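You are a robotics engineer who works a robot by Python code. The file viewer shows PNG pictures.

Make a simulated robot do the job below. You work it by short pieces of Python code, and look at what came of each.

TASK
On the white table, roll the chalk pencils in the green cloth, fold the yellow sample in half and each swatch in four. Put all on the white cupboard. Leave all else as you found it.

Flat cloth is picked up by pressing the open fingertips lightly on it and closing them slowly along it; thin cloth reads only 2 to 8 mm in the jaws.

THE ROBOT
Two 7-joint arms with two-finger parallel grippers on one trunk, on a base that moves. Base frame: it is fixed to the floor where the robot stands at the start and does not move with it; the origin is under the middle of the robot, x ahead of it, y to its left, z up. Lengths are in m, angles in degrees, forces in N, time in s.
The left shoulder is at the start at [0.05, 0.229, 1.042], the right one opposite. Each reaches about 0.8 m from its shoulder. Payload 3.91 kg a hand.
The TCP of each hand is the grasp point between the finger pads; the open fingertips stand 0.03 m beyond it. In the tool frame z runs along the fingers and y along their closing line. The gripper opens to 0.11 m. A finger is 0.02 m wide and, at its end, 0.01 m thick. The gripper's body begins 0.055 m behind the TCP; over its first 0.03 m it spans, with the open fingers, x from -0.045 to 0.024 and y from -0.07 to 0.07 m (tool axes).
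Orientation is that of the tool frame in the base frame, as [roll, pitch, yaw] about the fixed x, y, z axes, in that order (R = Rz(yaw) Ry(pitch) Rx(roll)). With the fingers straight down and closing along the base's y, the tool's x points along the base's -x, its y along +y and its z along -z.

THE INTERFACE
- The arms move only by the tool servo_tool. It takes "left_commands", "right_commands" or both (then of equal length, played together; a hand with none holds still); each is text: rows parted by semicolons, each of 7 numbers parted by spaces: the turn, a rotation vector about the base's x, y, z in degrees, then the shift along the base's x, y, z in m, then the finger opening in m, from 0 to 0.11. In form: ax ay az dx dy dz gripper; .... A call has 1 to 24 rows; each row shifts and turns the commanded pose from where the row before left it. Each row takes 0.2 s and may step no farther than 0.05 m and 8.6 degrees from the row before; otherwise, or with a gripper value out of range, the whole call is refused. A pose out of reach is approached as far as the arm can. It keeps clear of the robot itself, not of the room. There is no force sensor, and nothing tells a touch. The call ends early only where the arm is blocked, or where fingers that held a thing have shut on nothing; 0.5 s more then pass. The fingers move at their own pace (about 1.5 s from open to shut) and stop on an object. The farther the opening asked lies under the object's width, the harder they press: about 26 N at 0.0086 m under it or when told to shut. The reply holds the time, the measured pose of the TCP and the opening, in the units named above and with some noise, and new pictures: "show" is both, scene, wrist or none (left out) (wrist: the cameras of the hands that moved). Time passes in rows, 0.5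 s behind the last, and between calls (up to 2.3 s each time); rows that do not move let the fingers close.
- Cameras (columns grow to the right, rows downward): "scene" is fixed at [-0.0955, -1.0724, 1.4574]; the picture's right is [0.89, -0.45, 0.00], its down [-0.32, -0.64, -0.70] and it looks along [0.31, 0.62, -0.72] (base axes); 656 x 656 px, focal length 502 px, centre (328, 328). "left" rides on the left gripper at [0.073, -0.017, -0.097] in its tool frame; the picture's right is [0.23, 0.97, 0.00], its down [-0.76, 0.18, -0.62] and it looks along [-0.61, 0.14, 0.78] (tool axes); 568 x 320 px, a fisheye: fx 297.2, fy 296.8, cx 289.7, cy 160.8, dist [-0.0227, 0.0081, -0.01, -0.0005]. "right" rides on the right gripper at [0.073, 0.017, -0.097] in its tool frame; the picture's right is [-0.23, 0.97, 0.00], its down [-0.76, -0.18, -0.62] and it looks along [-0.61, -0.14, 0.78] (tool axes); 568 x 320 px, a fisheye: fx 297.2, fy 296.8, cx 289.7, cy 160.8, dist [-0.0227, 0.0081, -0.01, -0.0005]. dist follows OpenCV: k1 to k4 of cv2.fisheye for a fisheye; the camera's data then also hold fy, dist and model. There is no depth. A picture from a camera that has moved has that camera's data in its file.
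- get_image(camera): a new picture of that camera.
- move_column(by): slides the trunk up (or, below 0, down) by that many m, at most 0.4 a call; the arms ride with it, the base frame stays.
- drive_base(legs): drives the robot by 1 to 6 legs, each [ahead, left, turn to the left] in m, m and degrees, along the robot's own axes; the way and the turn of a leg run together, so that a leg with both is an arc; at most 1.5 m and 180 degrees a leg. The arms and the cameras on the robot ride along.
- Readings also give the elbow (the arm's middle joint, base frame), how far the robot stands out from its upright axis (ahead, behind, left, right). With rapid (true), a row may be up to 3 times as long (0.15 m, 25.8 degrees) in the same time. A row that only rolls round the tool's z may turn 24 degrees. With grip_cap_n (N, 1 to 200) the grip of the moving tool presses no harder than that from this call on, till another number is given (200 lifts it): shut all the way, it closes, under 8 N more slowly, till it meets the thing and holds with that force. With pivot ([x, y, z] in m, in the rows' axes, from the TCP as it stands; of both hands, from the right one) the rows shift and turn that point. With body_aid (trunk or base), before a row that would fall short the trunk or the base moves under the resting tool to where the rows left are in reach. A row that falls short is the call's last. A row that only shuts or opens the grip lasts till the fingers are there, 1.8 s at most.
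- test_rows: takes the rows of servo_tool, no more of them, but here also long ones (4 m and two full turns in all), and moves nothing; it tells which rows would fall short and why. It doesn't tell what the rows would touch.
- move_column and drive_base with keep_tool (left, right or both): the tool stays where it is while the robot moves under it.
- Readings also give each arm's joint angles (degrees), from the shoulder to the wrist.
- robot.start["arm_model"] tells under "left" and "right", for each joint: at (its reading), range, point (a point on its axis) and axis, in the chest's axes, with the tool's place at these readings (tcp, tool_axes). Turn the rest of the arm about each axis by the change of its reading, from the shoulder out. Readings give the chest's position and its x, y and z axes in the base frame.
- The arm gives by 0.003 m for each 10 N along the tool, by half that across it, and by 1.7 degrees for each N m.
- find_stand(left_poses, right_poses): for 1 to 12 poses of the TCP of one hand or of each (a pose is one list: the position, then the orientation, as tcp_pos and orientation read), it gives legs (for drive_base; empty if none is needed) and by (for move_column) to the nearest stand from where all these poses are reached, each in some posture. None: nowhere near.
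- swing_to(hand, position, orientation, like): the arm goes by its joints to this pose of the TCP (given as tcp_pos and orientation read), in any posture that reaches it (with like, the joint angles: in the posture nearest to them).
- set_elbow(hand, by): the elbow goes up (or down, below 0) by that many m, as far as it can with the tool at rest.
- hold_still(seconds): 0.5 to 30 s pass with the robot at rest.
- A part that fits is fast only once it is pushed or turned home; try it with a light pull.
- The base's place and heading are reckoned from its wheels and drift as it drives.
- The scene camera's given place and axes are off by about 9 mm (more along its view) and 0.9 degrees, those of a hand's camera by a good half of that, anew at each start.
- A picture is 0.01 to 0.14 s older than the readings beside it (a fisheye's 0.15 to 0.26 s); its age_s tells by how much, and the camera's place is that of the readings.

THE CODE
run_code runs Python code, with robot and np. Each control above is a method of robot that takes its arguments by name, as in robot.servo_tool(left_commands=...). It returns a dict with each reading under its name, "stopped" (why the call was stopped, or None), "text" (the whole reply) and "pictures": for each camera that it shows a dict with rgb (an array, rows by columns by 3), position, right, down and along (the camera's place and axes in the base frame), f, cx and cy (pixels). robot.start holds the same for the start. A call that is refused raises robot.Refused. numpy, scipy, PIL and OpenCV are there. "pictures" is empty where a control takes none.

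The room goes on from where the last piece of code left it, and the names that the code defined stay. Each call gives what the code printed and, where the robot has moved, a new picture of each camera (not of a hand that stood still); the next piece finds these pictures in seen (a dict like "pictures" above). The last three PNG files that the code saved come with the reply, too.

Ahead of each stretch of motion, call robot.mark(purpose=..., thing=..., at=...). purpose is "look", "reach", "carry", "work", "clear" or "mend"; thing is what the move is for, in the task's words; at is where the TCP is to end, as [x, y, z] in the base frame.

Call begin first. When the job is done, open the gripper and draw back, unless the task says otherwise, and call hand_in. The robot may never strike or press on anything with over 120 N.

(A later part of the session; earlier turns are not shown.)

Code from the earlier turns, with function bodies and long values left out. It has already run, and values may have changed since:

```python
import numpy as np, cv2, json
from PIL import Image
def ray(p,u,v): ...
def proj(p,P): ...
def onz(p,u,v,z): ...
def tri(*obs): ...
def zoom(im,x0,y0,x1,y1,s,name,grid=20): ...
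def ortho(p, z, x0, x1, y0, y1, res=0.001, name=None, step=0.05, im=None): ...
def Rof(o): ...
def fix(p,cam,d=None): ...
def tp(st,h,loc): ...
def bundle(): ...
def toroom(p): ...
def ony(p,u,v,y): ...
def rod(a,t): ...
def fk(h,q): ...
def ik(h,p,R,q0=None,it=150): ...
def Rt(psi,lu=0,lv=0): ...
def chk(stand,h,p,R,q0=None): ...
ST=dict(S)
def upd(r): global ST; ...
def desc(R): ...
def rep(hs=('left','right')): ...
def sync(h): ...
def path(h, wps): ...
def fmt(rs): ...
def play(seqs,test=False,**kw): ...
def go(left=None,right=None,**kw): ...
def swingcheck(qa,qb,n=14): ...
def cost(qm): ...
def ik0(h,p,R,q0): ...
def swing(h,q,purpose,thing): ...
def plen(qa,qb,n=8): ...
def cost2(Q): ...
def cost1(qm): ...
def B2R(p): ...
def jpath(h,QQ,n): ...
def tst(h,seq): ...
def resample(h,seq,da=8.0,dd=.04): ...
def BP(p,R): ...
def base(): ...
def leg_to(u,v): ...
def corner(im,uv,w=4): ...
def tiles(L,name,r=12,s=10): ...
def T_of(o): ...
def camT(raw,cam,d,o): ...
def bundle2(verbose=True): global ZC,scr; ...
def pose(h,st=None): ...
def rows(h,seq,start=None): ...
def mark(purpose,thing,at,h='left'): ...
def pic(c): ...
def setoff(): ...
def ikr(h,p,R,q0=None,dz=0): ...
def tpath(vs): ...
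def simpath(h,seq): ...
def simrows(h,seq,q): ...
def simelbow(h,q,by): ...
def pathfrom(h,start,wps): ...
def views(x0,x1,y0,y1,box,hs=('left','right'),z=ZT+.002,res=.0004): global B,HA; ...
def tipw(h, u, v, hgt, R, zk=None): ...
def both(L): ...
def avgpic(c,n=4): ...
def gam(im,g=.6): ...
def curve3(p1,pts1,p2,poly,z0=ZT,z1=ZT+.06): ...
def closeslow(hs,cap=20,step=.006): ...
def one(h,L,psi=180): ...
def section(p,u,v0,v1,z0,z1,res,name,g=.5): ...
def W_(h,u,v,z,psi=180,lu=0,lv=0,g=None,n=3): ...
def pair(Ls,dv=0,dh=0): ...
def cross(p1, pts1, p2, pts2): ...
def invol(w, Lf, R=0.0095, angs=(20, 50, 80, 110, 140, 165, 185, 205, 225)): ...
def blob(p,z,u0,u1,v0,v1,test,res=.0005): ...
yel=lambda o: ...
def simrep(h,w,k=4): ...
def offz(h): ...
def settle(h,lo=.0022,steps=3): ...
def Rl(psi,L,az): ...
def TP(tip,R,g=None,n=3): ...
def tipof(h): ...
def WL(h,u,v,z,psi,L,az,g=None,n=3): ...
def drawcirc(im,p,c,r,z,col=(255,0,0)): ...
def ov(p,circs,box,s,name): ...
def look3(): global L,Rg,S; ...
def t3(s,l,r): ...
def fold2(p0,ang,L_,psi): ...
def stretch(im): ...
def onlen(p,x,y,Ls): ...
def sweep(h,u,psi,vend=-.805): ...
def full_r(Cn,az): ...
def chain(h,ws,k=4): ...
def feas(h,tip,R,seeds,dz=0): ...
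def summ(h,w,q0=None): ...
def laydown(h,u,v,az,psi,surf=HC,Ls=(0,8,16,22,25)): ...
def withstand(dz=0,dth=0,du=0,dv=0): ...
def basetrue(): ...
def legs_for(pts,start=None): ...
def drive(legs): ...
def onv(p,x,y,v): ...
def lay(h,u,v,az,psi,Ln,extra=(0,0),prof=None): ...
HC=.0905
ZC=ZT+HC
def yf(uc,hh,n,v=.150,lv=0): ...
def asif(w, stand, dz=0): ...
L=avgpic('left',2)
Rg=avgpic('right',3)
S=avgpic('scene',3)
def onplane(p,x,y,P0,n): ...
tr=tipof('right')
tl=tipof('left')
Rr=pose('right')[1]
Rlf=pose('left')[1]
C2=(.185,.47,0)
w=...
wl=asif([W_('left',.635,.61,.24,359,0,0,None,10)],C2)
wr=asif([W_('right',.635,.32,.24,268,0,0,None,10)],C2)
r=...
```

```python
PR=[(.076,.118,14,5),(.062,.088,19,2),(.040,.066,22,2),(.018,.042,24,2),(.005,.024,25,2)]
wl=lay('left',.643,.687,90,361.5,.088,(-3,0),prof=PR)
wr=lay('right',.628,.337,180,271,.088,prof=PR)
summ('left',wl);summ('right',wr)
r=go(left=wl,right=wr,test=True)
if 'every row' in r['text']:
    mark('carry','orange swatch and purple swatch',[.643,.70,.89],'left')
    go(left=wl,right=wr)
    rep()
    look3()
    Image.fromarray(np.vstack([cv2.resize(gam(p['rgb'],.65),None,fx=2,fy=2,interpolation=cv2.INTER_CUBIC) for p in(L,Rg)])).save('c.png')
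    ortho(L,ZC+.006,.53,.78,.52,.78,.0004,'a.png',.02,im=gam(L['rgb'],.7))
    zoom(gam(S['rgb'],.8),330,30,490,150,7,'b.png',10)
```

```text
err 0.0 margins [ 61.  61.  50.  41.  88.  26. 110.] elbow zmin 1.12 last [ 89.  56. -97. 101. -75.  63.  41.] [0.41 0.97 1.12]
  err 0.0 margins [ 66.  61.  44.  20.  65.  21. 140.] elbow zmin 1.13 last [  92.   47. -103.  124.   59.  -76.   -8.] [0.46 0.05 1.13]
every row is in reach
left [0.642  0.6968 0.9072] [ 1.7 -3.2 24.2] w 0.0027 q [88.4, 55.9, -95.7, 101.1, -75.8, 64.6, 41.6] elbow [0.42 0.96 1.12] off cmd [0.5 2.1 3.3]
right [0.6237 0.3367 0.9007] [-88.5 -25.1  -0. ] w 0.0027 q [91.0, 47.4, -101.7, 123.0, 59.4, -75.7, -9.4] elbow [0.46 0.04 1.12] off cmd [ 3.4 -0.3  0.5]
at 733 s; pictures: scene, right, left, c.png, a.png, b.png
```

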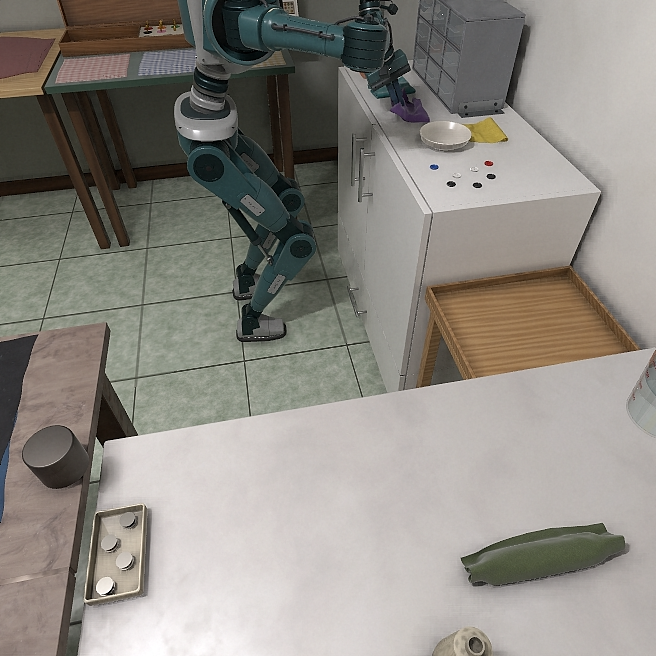

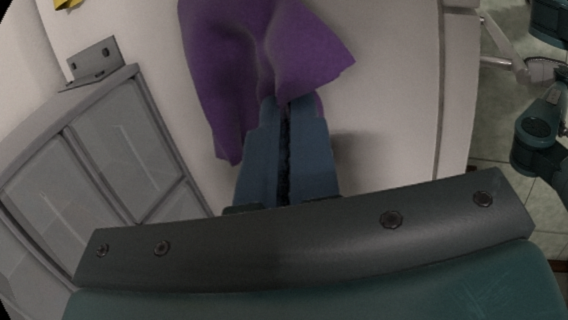

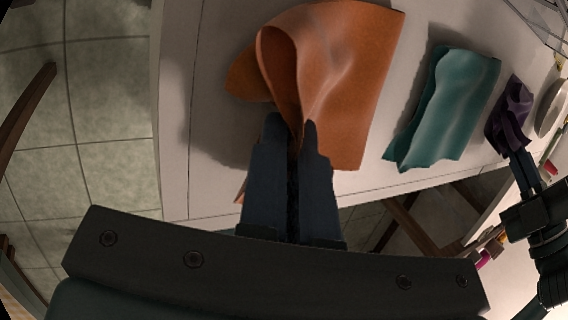

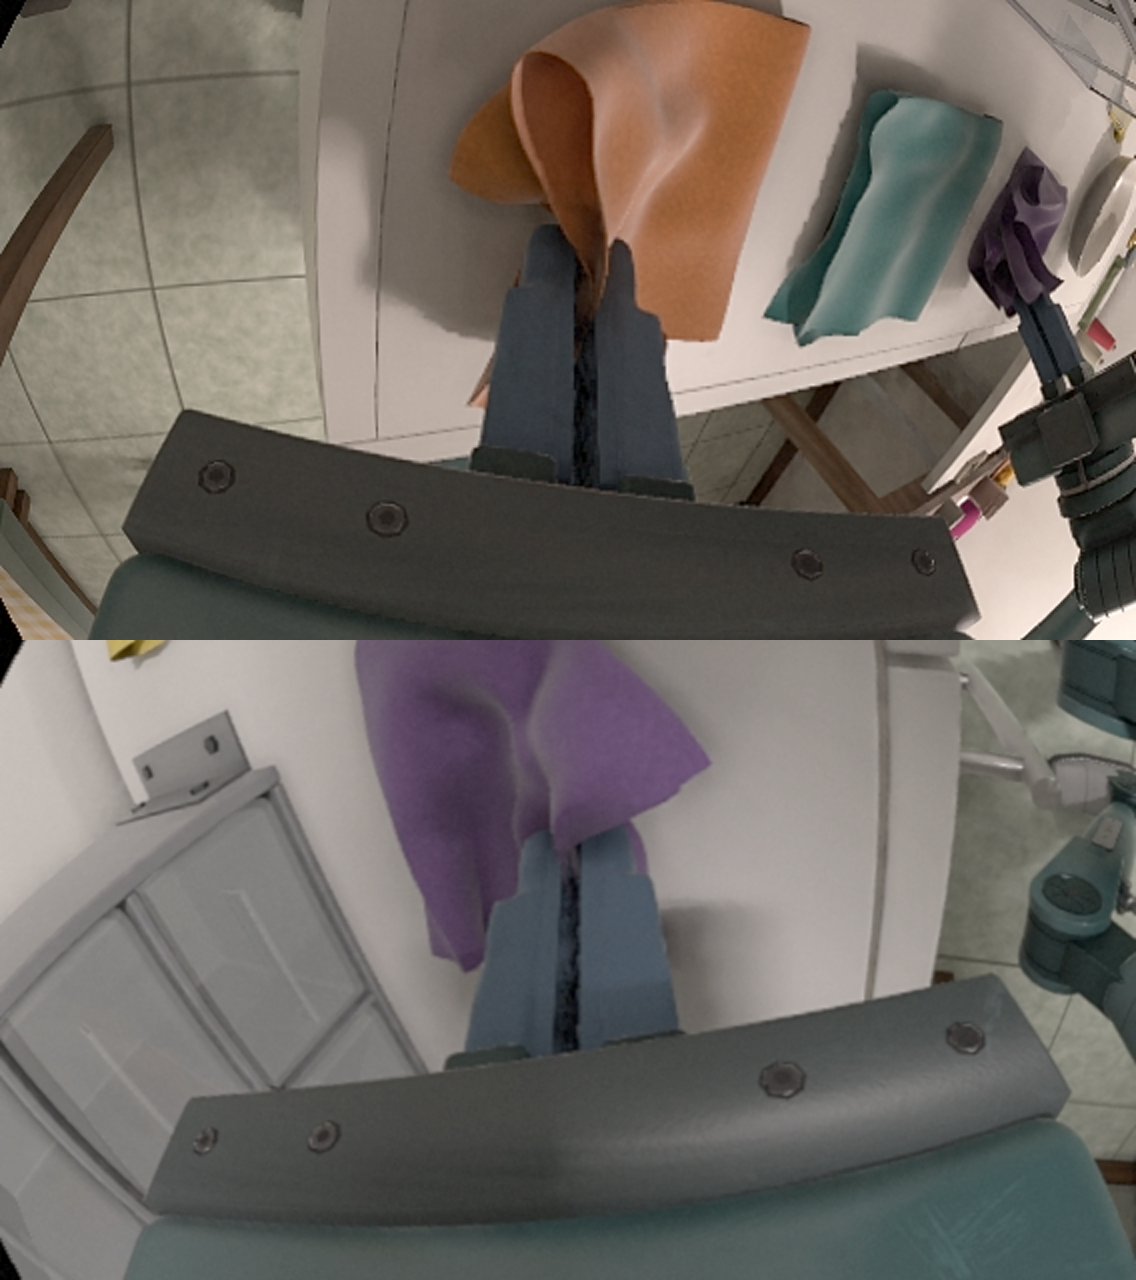

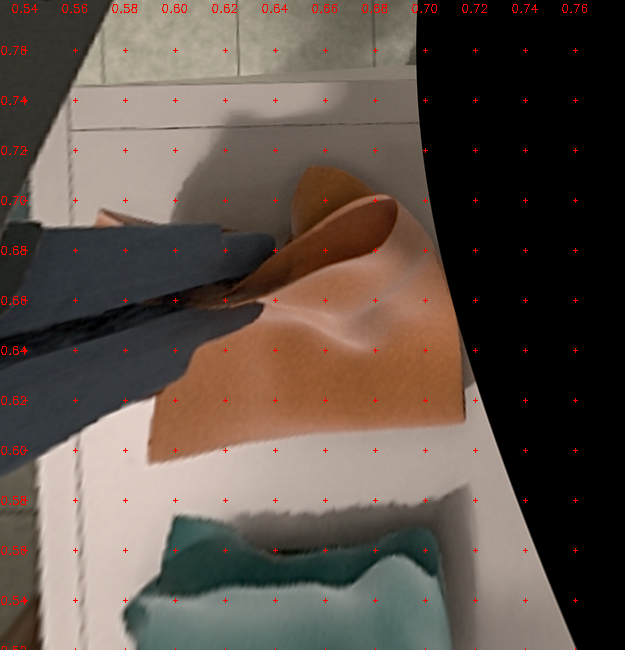

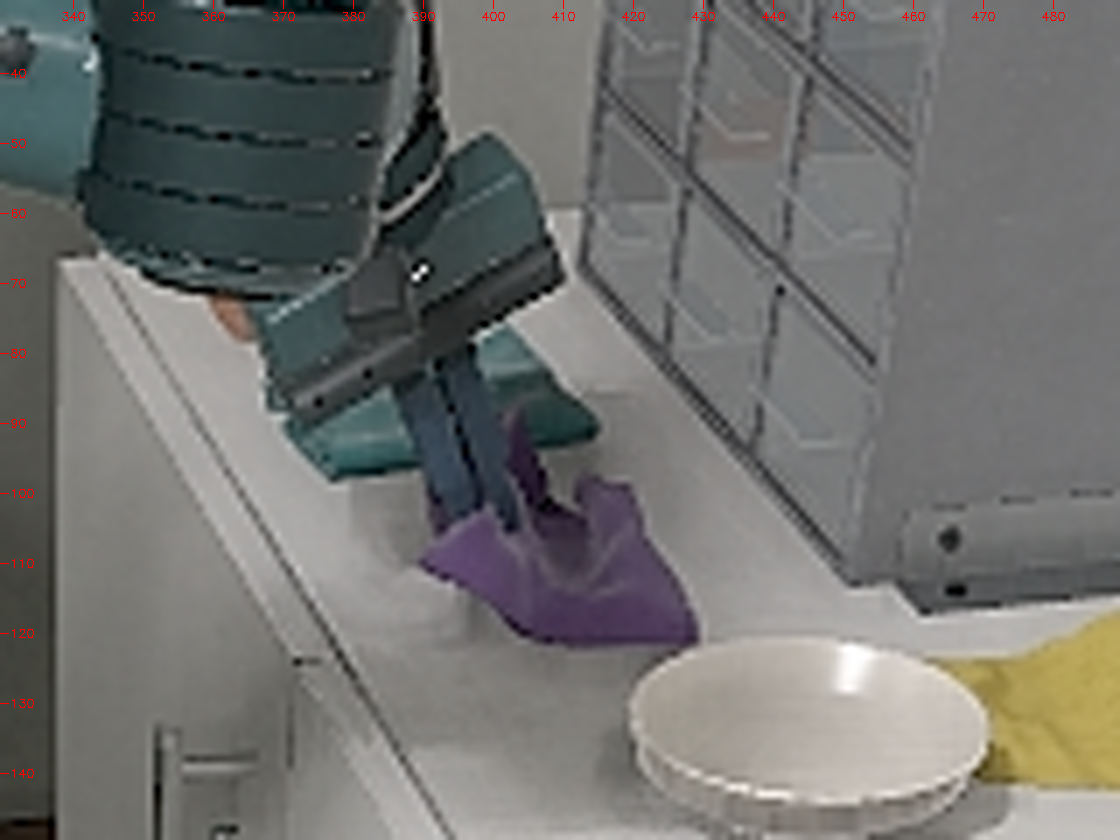

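```python
L=avgpic('left',8);S=avgpic('scene',8);Rg=avgpic('right',4)
zoom(gam(L['rgb'],.5),465,60,560,175,8,'a.png',10)
zoom(gam(S['rgb'],.6),380,80,440,130,16,'b.png',5)
ortho(Rg,ZC+.01,.56,.78,.26,.46,.0003,'c.png',.02,im=gam(Rg['rgb'],.55))
```

```text
at 733 s; pictures: a.png, b.png, c.png
```

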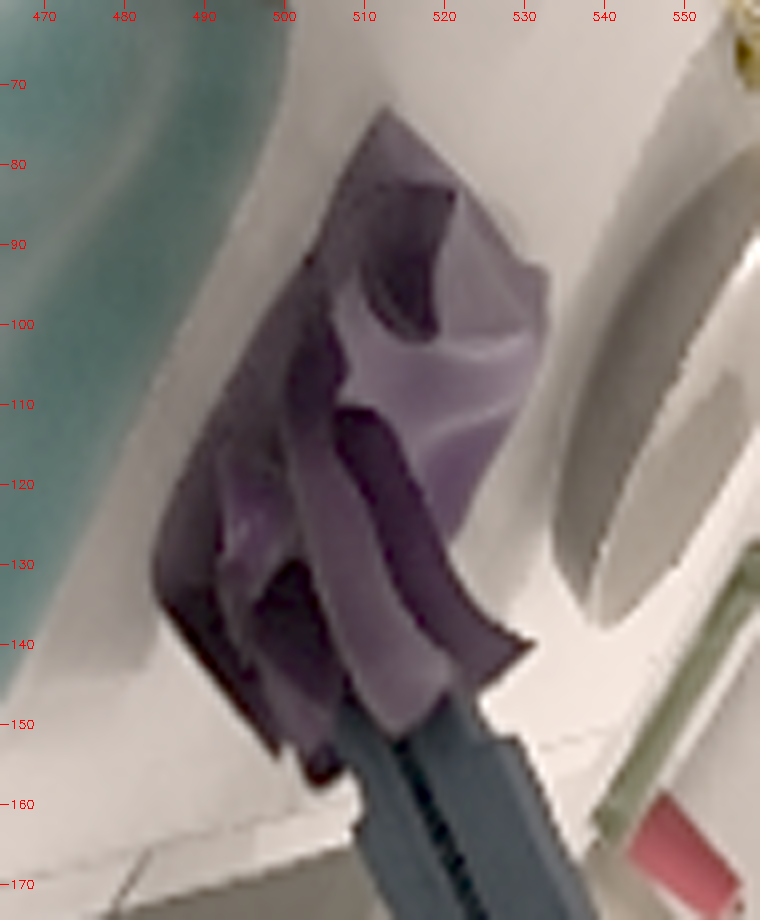

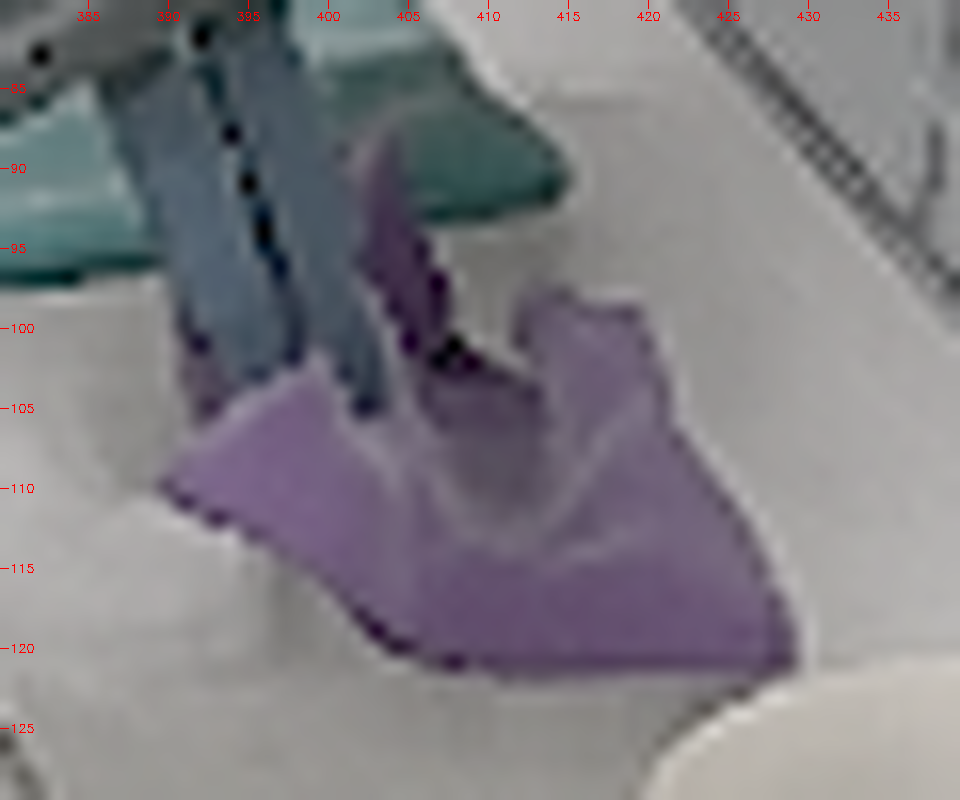

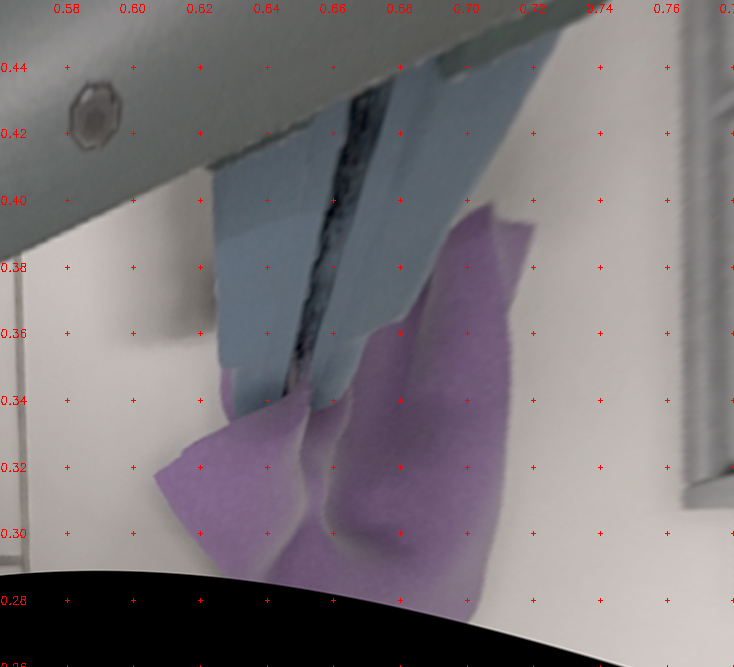

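```python
def rel(h,u,v,az,psi,prof,extra=(0,0)):
    c,s=np.cos(np.radians(az)),np.sin(np.radians(az))
    return [W_(h,u+d*c,v+d*s,HC+z,psi,l*c+extra[0],l*s+extra[1],g,n) for d,z,l,g,n in prof]
wl1=rel('left',.643,.684,90,361.5,[(0,.011,34,None,3)],(-3,0))
wr1=rel('right',.630,.337,180,271,[(0,.013,35,None,3)])
P2=[(.001,.013,35,.014,1),(.008,.017,36,.024,2),(.045,.019,36,.024,5),(.052,.06,28,.03,4)]
wl2=rel('left',.643,.684,90,361.5,P2,(-3,0))
wr2=rel('right',.630,.337,180,271,[(d,z+.002,l,g,n) for d,z,l,g,n in P2])
summ('left',wl1+wl2);summ('right',wr1+wr2)
r=go(left=wl1+wl2,right=wr1+wr2,test=True)
if 'every row' in r['text']:
    go(left=wl1,right=wr1);rep()
    mark('clear','orange swatch and purple swatch',[.643,.75,.94],'left')
    go(left=wl2,right=wr2)
    rep()
    look3()
    Image.fromarray(np.vstack([cv2.resize(gam(p['rgb'],.65),None,fx=2,fy=2,interpolation=cv2.INTER_CUBIC) for p in(L,Rg)])).save('c.png')
    ortho(L,ZC+.006,.53,.78,.52,.78,.0004,'a.png',.02,im=gam(L['rgb'],.7))
    zoom(gam(S['rgb'],.7),350,50,450,135,11,'b.png',10)
```

```text
err 0.0 margins [ 81.  80.  52.  44.  91.  45. 134.] elbow zmin 1.1 last [ 89.  63. -92.  98. -68.  70.  31.] [0.37 0.99 1.12]
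  err 0.0 margins [ 76.  71.  41.   5. 105.  31. 165.] elbow zmin 1.11 last [ 94.  51. -99. 138.  59. -84.  -0.] [0.44 0.04 1.14]
every row is in reach
left [0.6423 0.7029 0.8919] [ 1.8 -3.  33.4] w 0.0027 q [82.3, 58.8, -93.0, 98.1, -67.8, 59.7, 31.3] elbow [0.4  0.97 1.1 ] off cmd [0.8 2.2 3.3]
right [0.6162 0.3372 0.8871] [-88.4 -35.3   0.1] w 0.0027 q [87.1, 48.3, -104.9, 129.1, 41.4, -76.5, -0.2] elbow [0.46 0.04 1.11] off cmd [3.4 0.2 0.6]
left [0.6419 0.7526 0.9416] [ 1.7 -3.  27.4] w 0.03 q [88.5, 63.2, -90.6, 97.9, -68.9, 71.1, 31.6] elbow [0.38 0.98 1.12] off cmd [0.4 2.5 2.4]
right [0.5676 0.3365 0.9379] [-88.6 -28.1   0. ] w 0.0296 q [94.3, 50.9, -99.2, 137.2, 59.3, -83.4, -1.2] elbow [0.45 0.03 1.14] off cmd [ 3.6 -0.5  0.4]
at 737 s; pictures: scene, right, left, c.png, a.png, b.png
```

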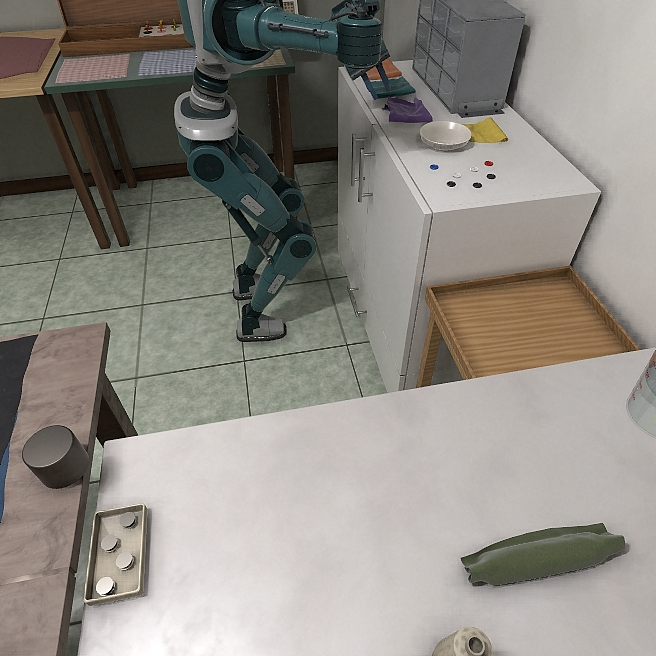

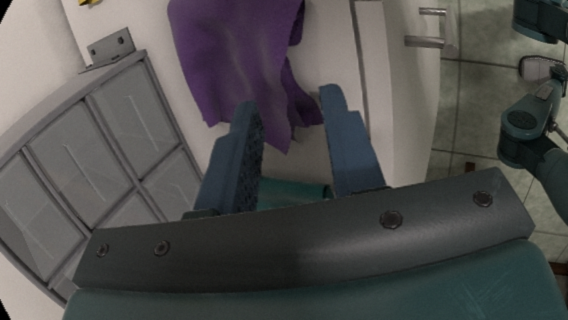

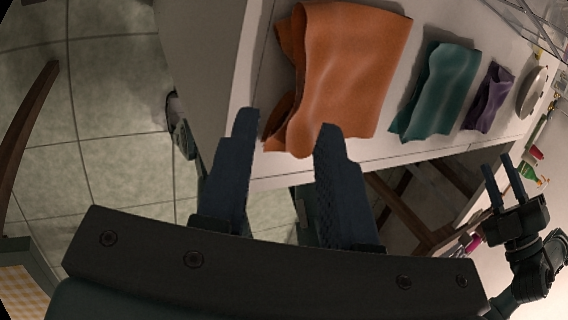

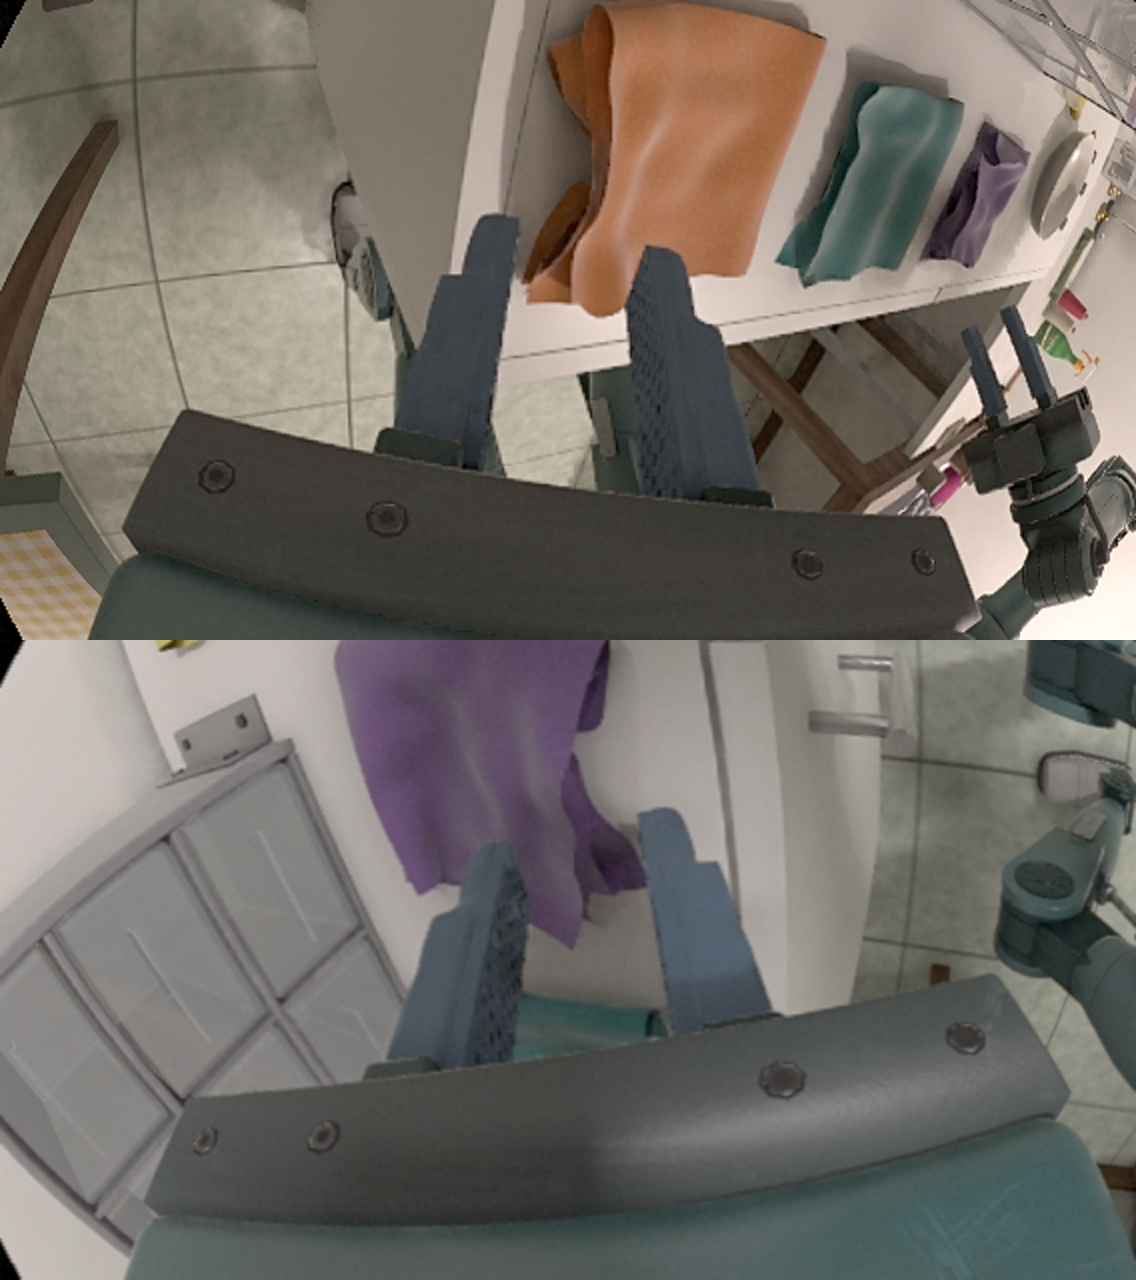

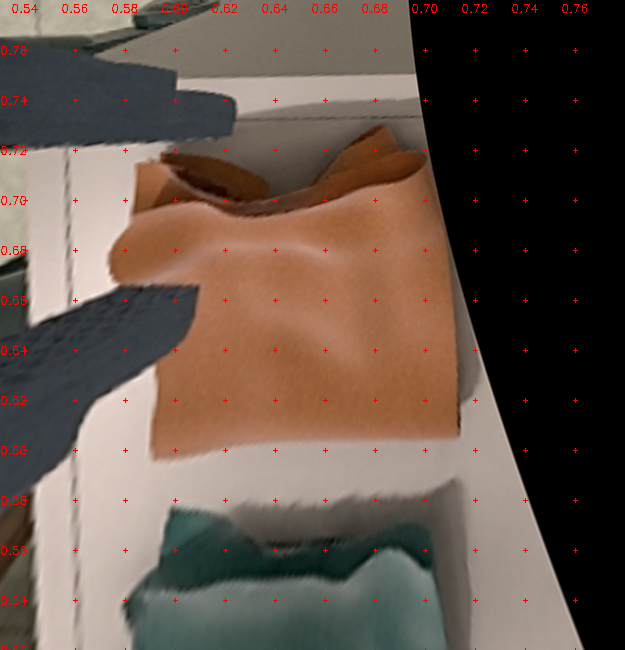

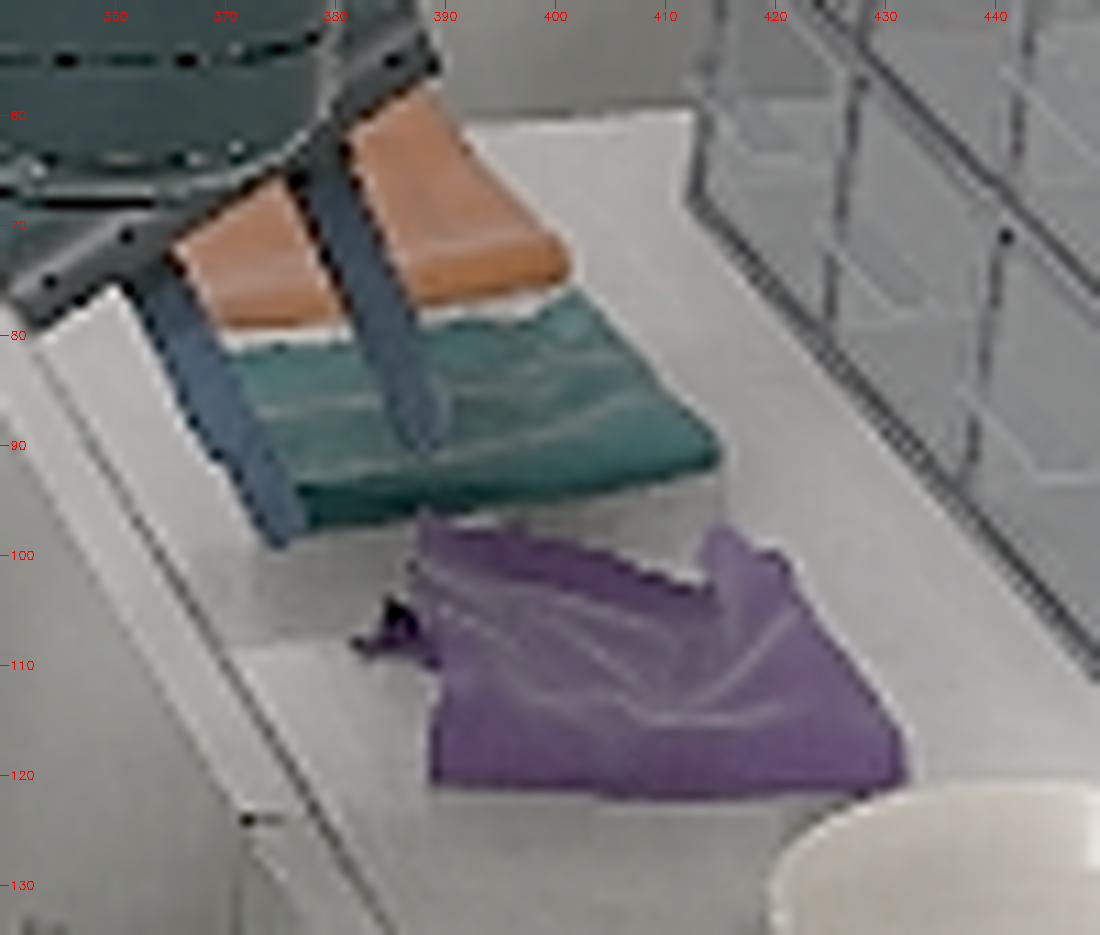

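```python
L=avgpic('left',8);Rg=avgpic('right',8);S=avgpic('scene',6)
LO1,RP1,SO1=L,Rg,S
zoom(gam(L['rgb'],.55),245,0,425,170,6,'a.png',10)
zoom(gam(Rg['rgb'],.5),160,0,340,170,6,'b.png',10)
zoom(gam(L['rgb'],.5),450,50,530,145,10,'c.png',10)
```

```text
at 737 s; pictures: a.png, b.png, c.png
```

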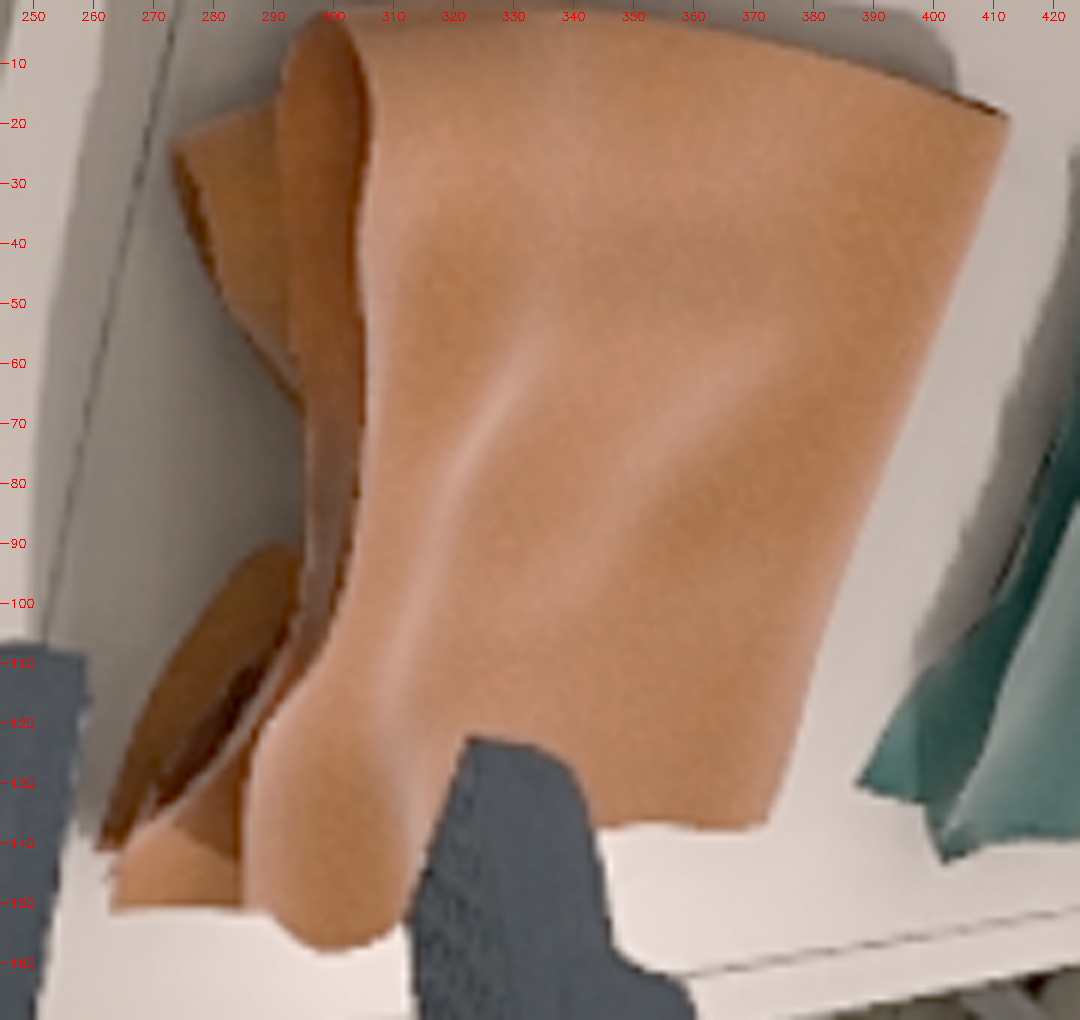

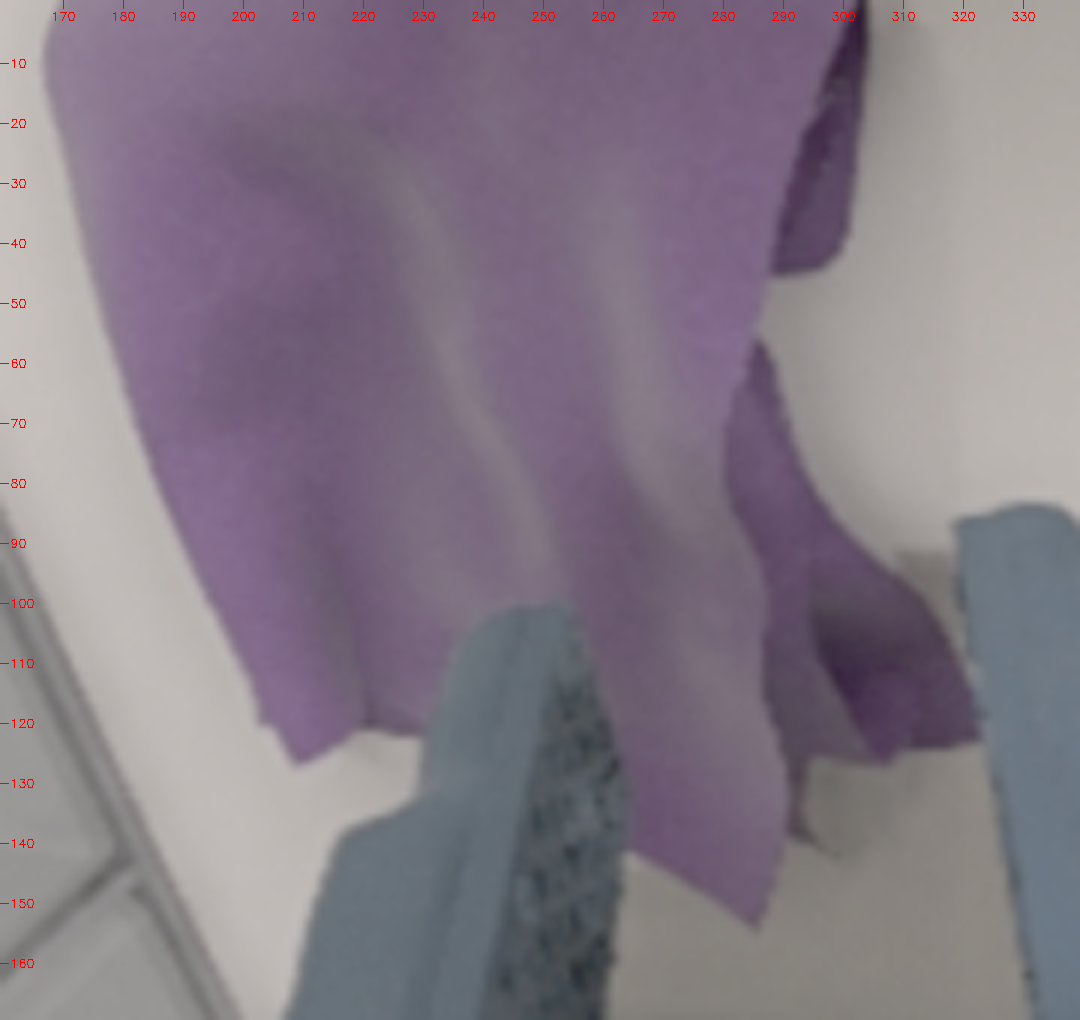

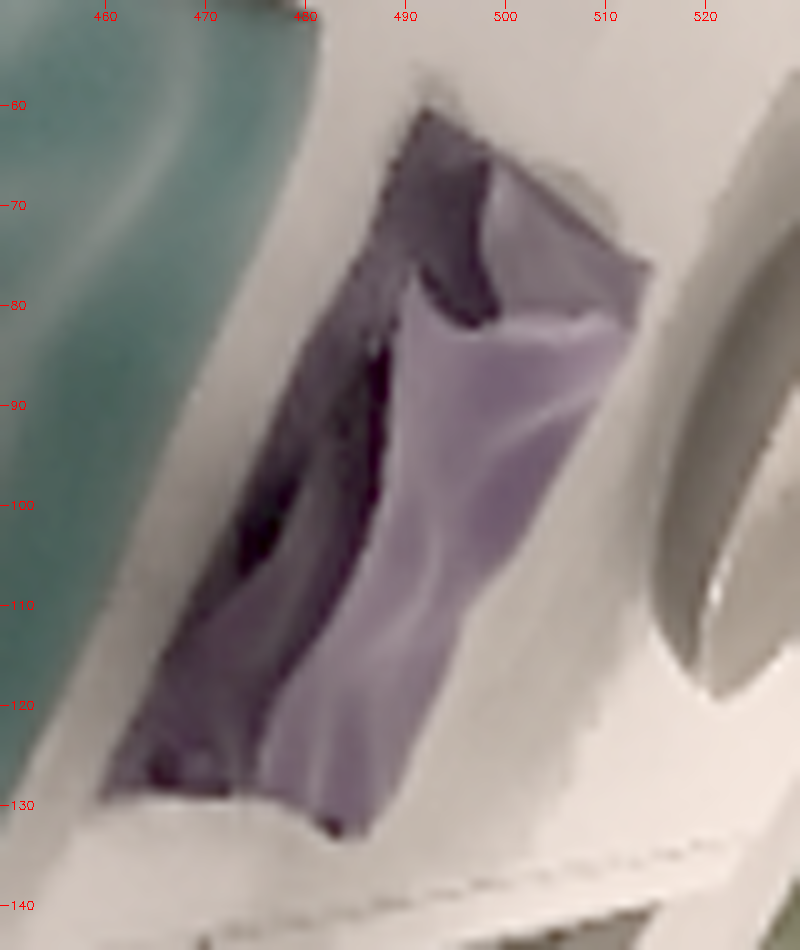

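```python
wl=[W_('left',.643,.738,HC+.062,405,-2,27,.045,6),W_('left',.643,.738,HC+.045,451,0,27,.06,7)]
wr=[W_('right',.585,.337,HC+.062,226,-25,0,.045,6),W_('right',.592,.337,HC+.045,181,-22,0,.06,7)]
summ('left',wl);summ('right',wr)
r=go(left=wl,right=wr,test=True)
if 'every row' in r['text']:
    mark('work','orange swatch and purple swatch',[.643,.71,.885],'left')
    go(left=wl,right=wr)
    rep()
    L=avgpic('left',6);Rg=avgpic('right',6);S=avgpic('scene',4)
    LO2,RP2,SO2=L,Rg,S
    zoom(gam(L['rgb'],.55),150,20,450,220,4,'a.png',20)
    zoom(gam(Rg['rgb'],.5),130,20,430,220,4,'b.png',20)
```

```text
err 0.0 margins [78. 84. 48. 46. 95. 44. 53.] elbow zmin 1.12 last [ 92.  61. -99.  95. -66.  69. 119.] [0.38 0.99 1.13]
  err 0.0 margins [ 77.  73.  49.   7. 101.  28.  91.] elbow zmin 1.1 last [ 82.  50. -88. 131.  62. -87.  81.] [0.44 0.04 1.1 ]
every row is in reach
left [0.6441 0.7538 0.9275] [91.1  0.7 27. ] w 0.0612 q [93.9, 60.7, -100.1, 94.4, -64.2, 70.1, 118.1] elbow [0.39 0.97 1.13] off cmd [1.1 2.2 3. ]
right [0.5841 0.3375 0.9222] [-178.7  -22.     0.2] w 0.0597 q [83.8, 49.7, -88.9, 130.0, 62.8, -86.6, 80.4] elbow [0.45 0.03 1.1 ] off cmd [3.3 0.5 0.4]
at 740 s; pictures: scene, right, left, a.png, b.png
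```

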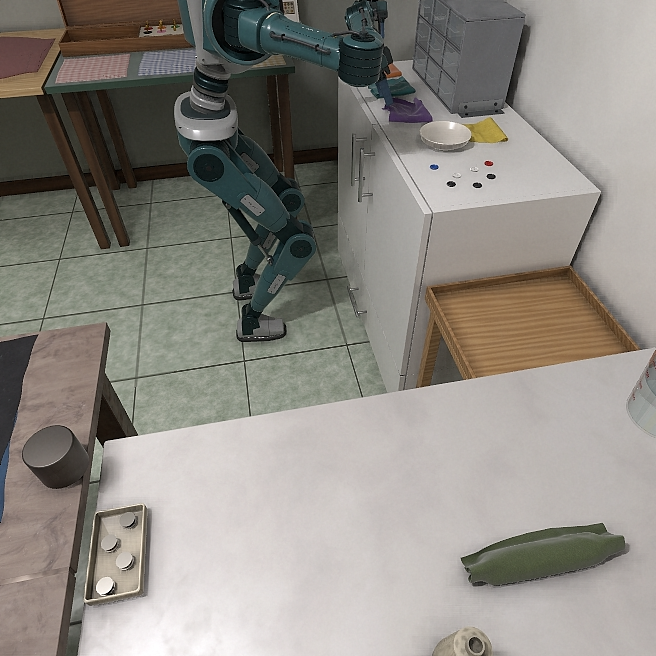

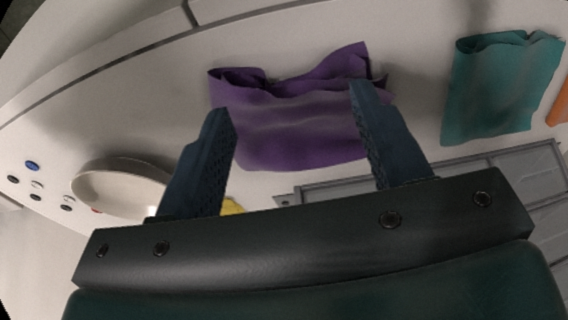

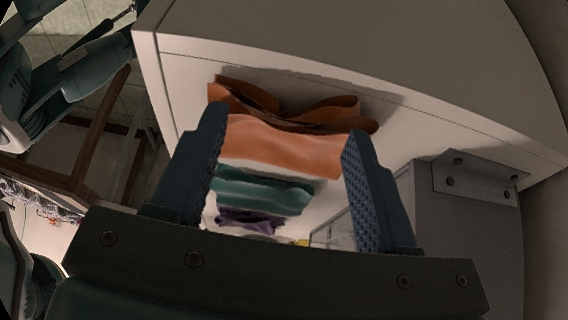

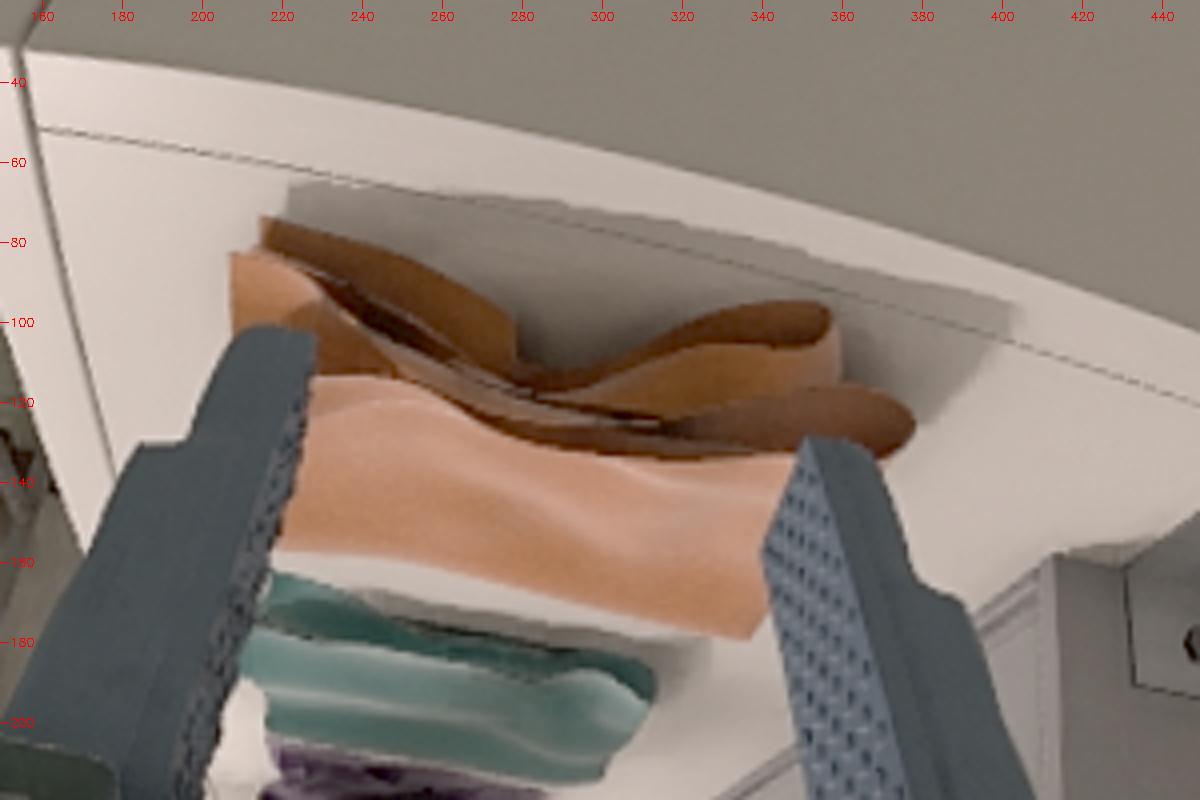

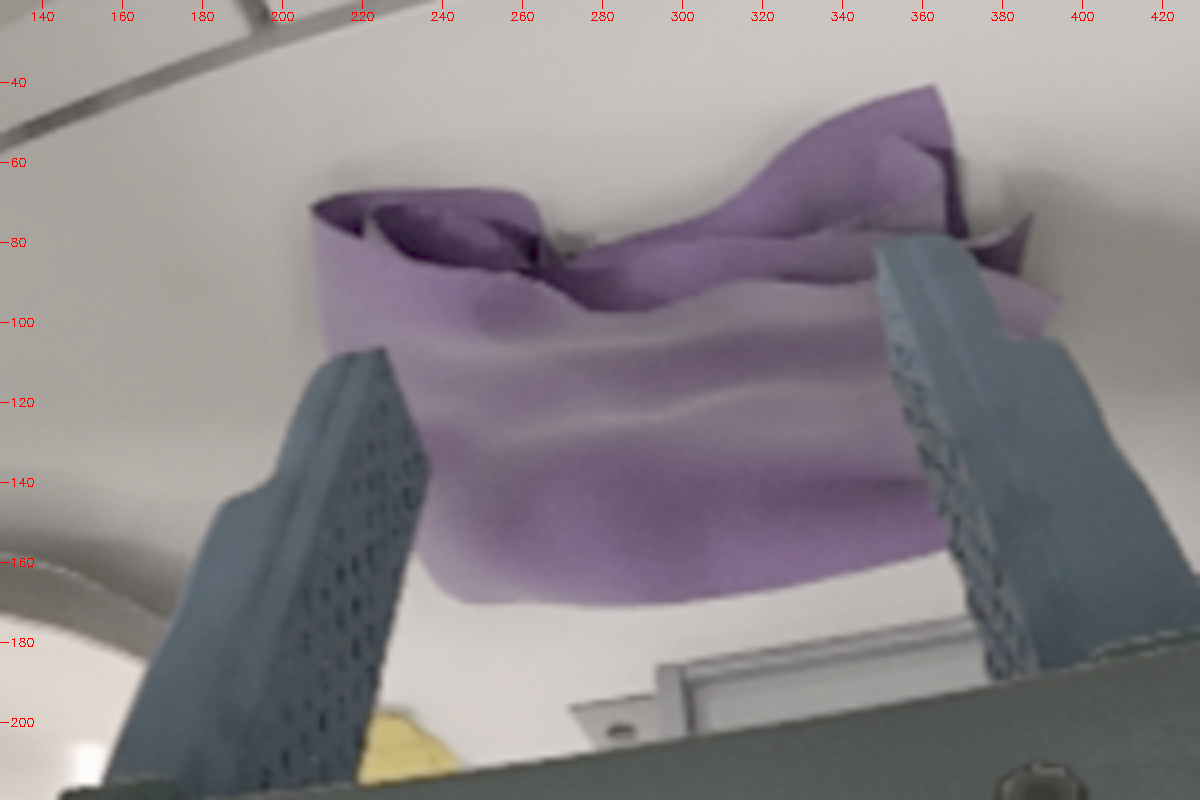

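```python
def t(n,*o):
    X,e=tri(*o);print(n,np.round(X-[0,0,ZC],4),np.round(e,4))
t('or bottom -u',(LO1,260,141),(LO2,215,74))
t('or 2nd -u',(LO1,263,151.5),(LO2,207,83))
t('or low tube',(LO1,273,24),(LO2,357,99))
t('or top tube',(LO1,298,2),(LO2,378,126))
t('or fold +u',(LO1,413,19),(LO2,337,179))
t('or top corner',(LO1,285,151),(LO2,218,112))
print('arch foot',onz(LO2,279,104,ZC+.001),onz(LO2,272,96,ZC+.001),onz(LO2,320,100,ZC+.001),onz(LO2,340,95,ZC+.001),onz(LO2,300,110,ZC+.001))
t('pu bottom +v',(RP1,322,123),(RP2,363,41))
t('pu top corner',(RP1,286,154),(RP2,395,94))
t('pu 2nd corner',(RP1,294,140),(RP2,387,74))
t('pu fold end',(SO2,389,120.5),(RP2,207,71))
t('pu notch',(RP1,299,44),(RP2,262,69))
ortho(LO2,ZC+.002,.55,.76,.60,.77,.00025,'a.png',.01,im=gam(LO2['rgb'],.55))
ortho(RP2,ZC+.002,.56,.76,.24,.44,.00025,'b.png',.01,im=gam(RP2['rgb'],.5))
```

```text
or bottom -u [0.5945 0.7193 0.0067] [0.0006 0.0006]
or 2nd -u [0.5918 0.7204 0.0161] [0.0004 0.0004]
or low tube [0.6841 0.733  0.0116] [0.0003 0.0003]
or top tube [0.7014 0.7271 0.0233] [0.0004 0.0004]
or fold +u [0.7137 0.6185 0.0162] [0. 0.]
or top corner [0.6025 0.7124 0.0308] [0.0001 0.0001]
arch foot [0.6403 0.6932 0.8515] [0.6338 0.7007 0.8515] [0.6663 0.709  0.8515] [0.6771 0.7196 0.8515] [0.6563 0.6919 0.8515]
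pu bottom +v [0.5958 0.3844 0.0024] [0.0016 0.0016]
pu top corner [0.616  0.3974 0.0286] [0.0011 0.0011]
pu 2nd corner [0.6185 0.3981 0.0102] [0.0016 0.0016]
pu fold end [ 0.6058  0.2841 -0.0072] [0.0031 0.0031]
pu notch [0.6016 0.3226 0.0046] [0.0009 0.0009]
at 740 s; pictures: a.png, b.png
```

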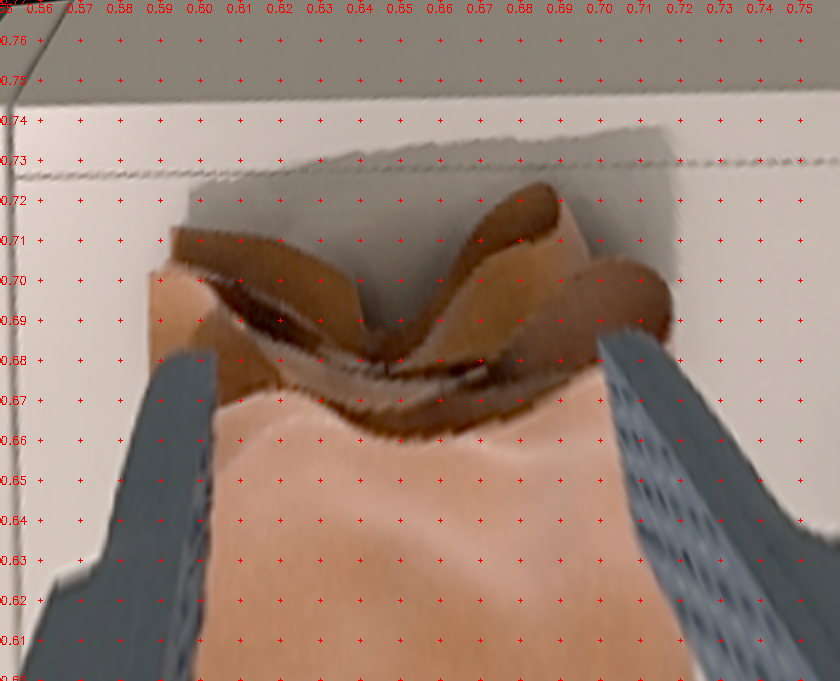

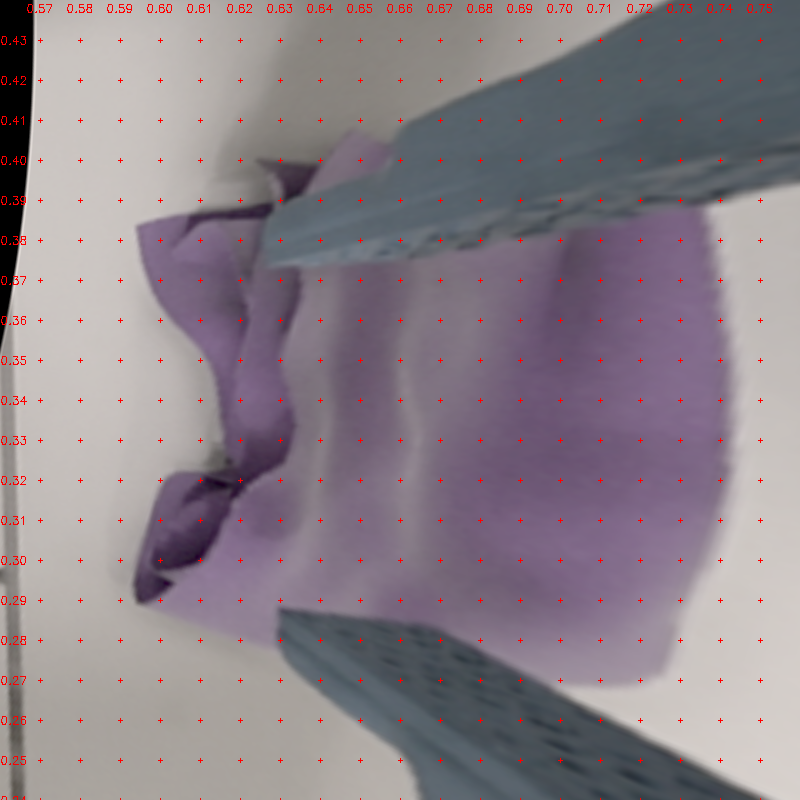

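```python
wl=[W_('left',.640,.708,HC+.045,453,0,4,.058,4),W_('left',.640,.706,HC+.015,453,0,0,.058,3),W_('left',.640,.706,HC+.0035,453,0,0,.058,2)]
wr=[W_('right',.618,.338,HC+.045,181,-4,0,.057,4),W_('right',.618,.338,HC+.015,181,0,0,.057,3),W_('right',.618,.338,HC+.0025,181,0,0,.057,2)]
summ('left',wl);summ('right',wr)
r=go(left=wl,right=wr,test=True)
if 'every row' in r['text']:
    go(left=wl,right=wr)
    rep()
    L=avgpic('left',3);Rg=avgpic('right',3)
    zoom(gam(L['rgb'],.55),130,0,450,240,3,'a.png',20)
    zoom(gam(Rg['rgb'],.5),120,0,440,240,3,'b.png',20)
```

```text
err 0.0 margins [68. 67. 37. 43. 78. 37. 26.] elbow zmin 1.14 last [  98.   44. -110.  100.  -86.   75.  146.] [0.45 0.93 1.15]
  err 0.0 margins [85. 65. 58. 17. 80. 25. 94.] elbow zmin 1.09 last [ 81.  42. -89. 106.  82. -87.  64.] [0.47 0.08 1.09]
every row is in reach
left [0.6406 0.7084 0.8888] [93.3  0.6  0.1] w 0.0581 q [98.8, 44.2, -110.0, 99.2, -85.3, 75.6, 145.7] elbow [0.46 0.92 1.15] off cmd [0.6 2.4 2.6]
right [0.6213 0.3381 0.8826] [-178.5    0.1    0.3] w 0.0566 q [80.5, 41.5, -87.6, 105.0, 82.1, -88.4, 62.8] elbow [0.48 0.07 1.08] off cmd [3.3 0.1 1.1]
at 743 s; pictures: scene, right, left, a.png, b.png
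```

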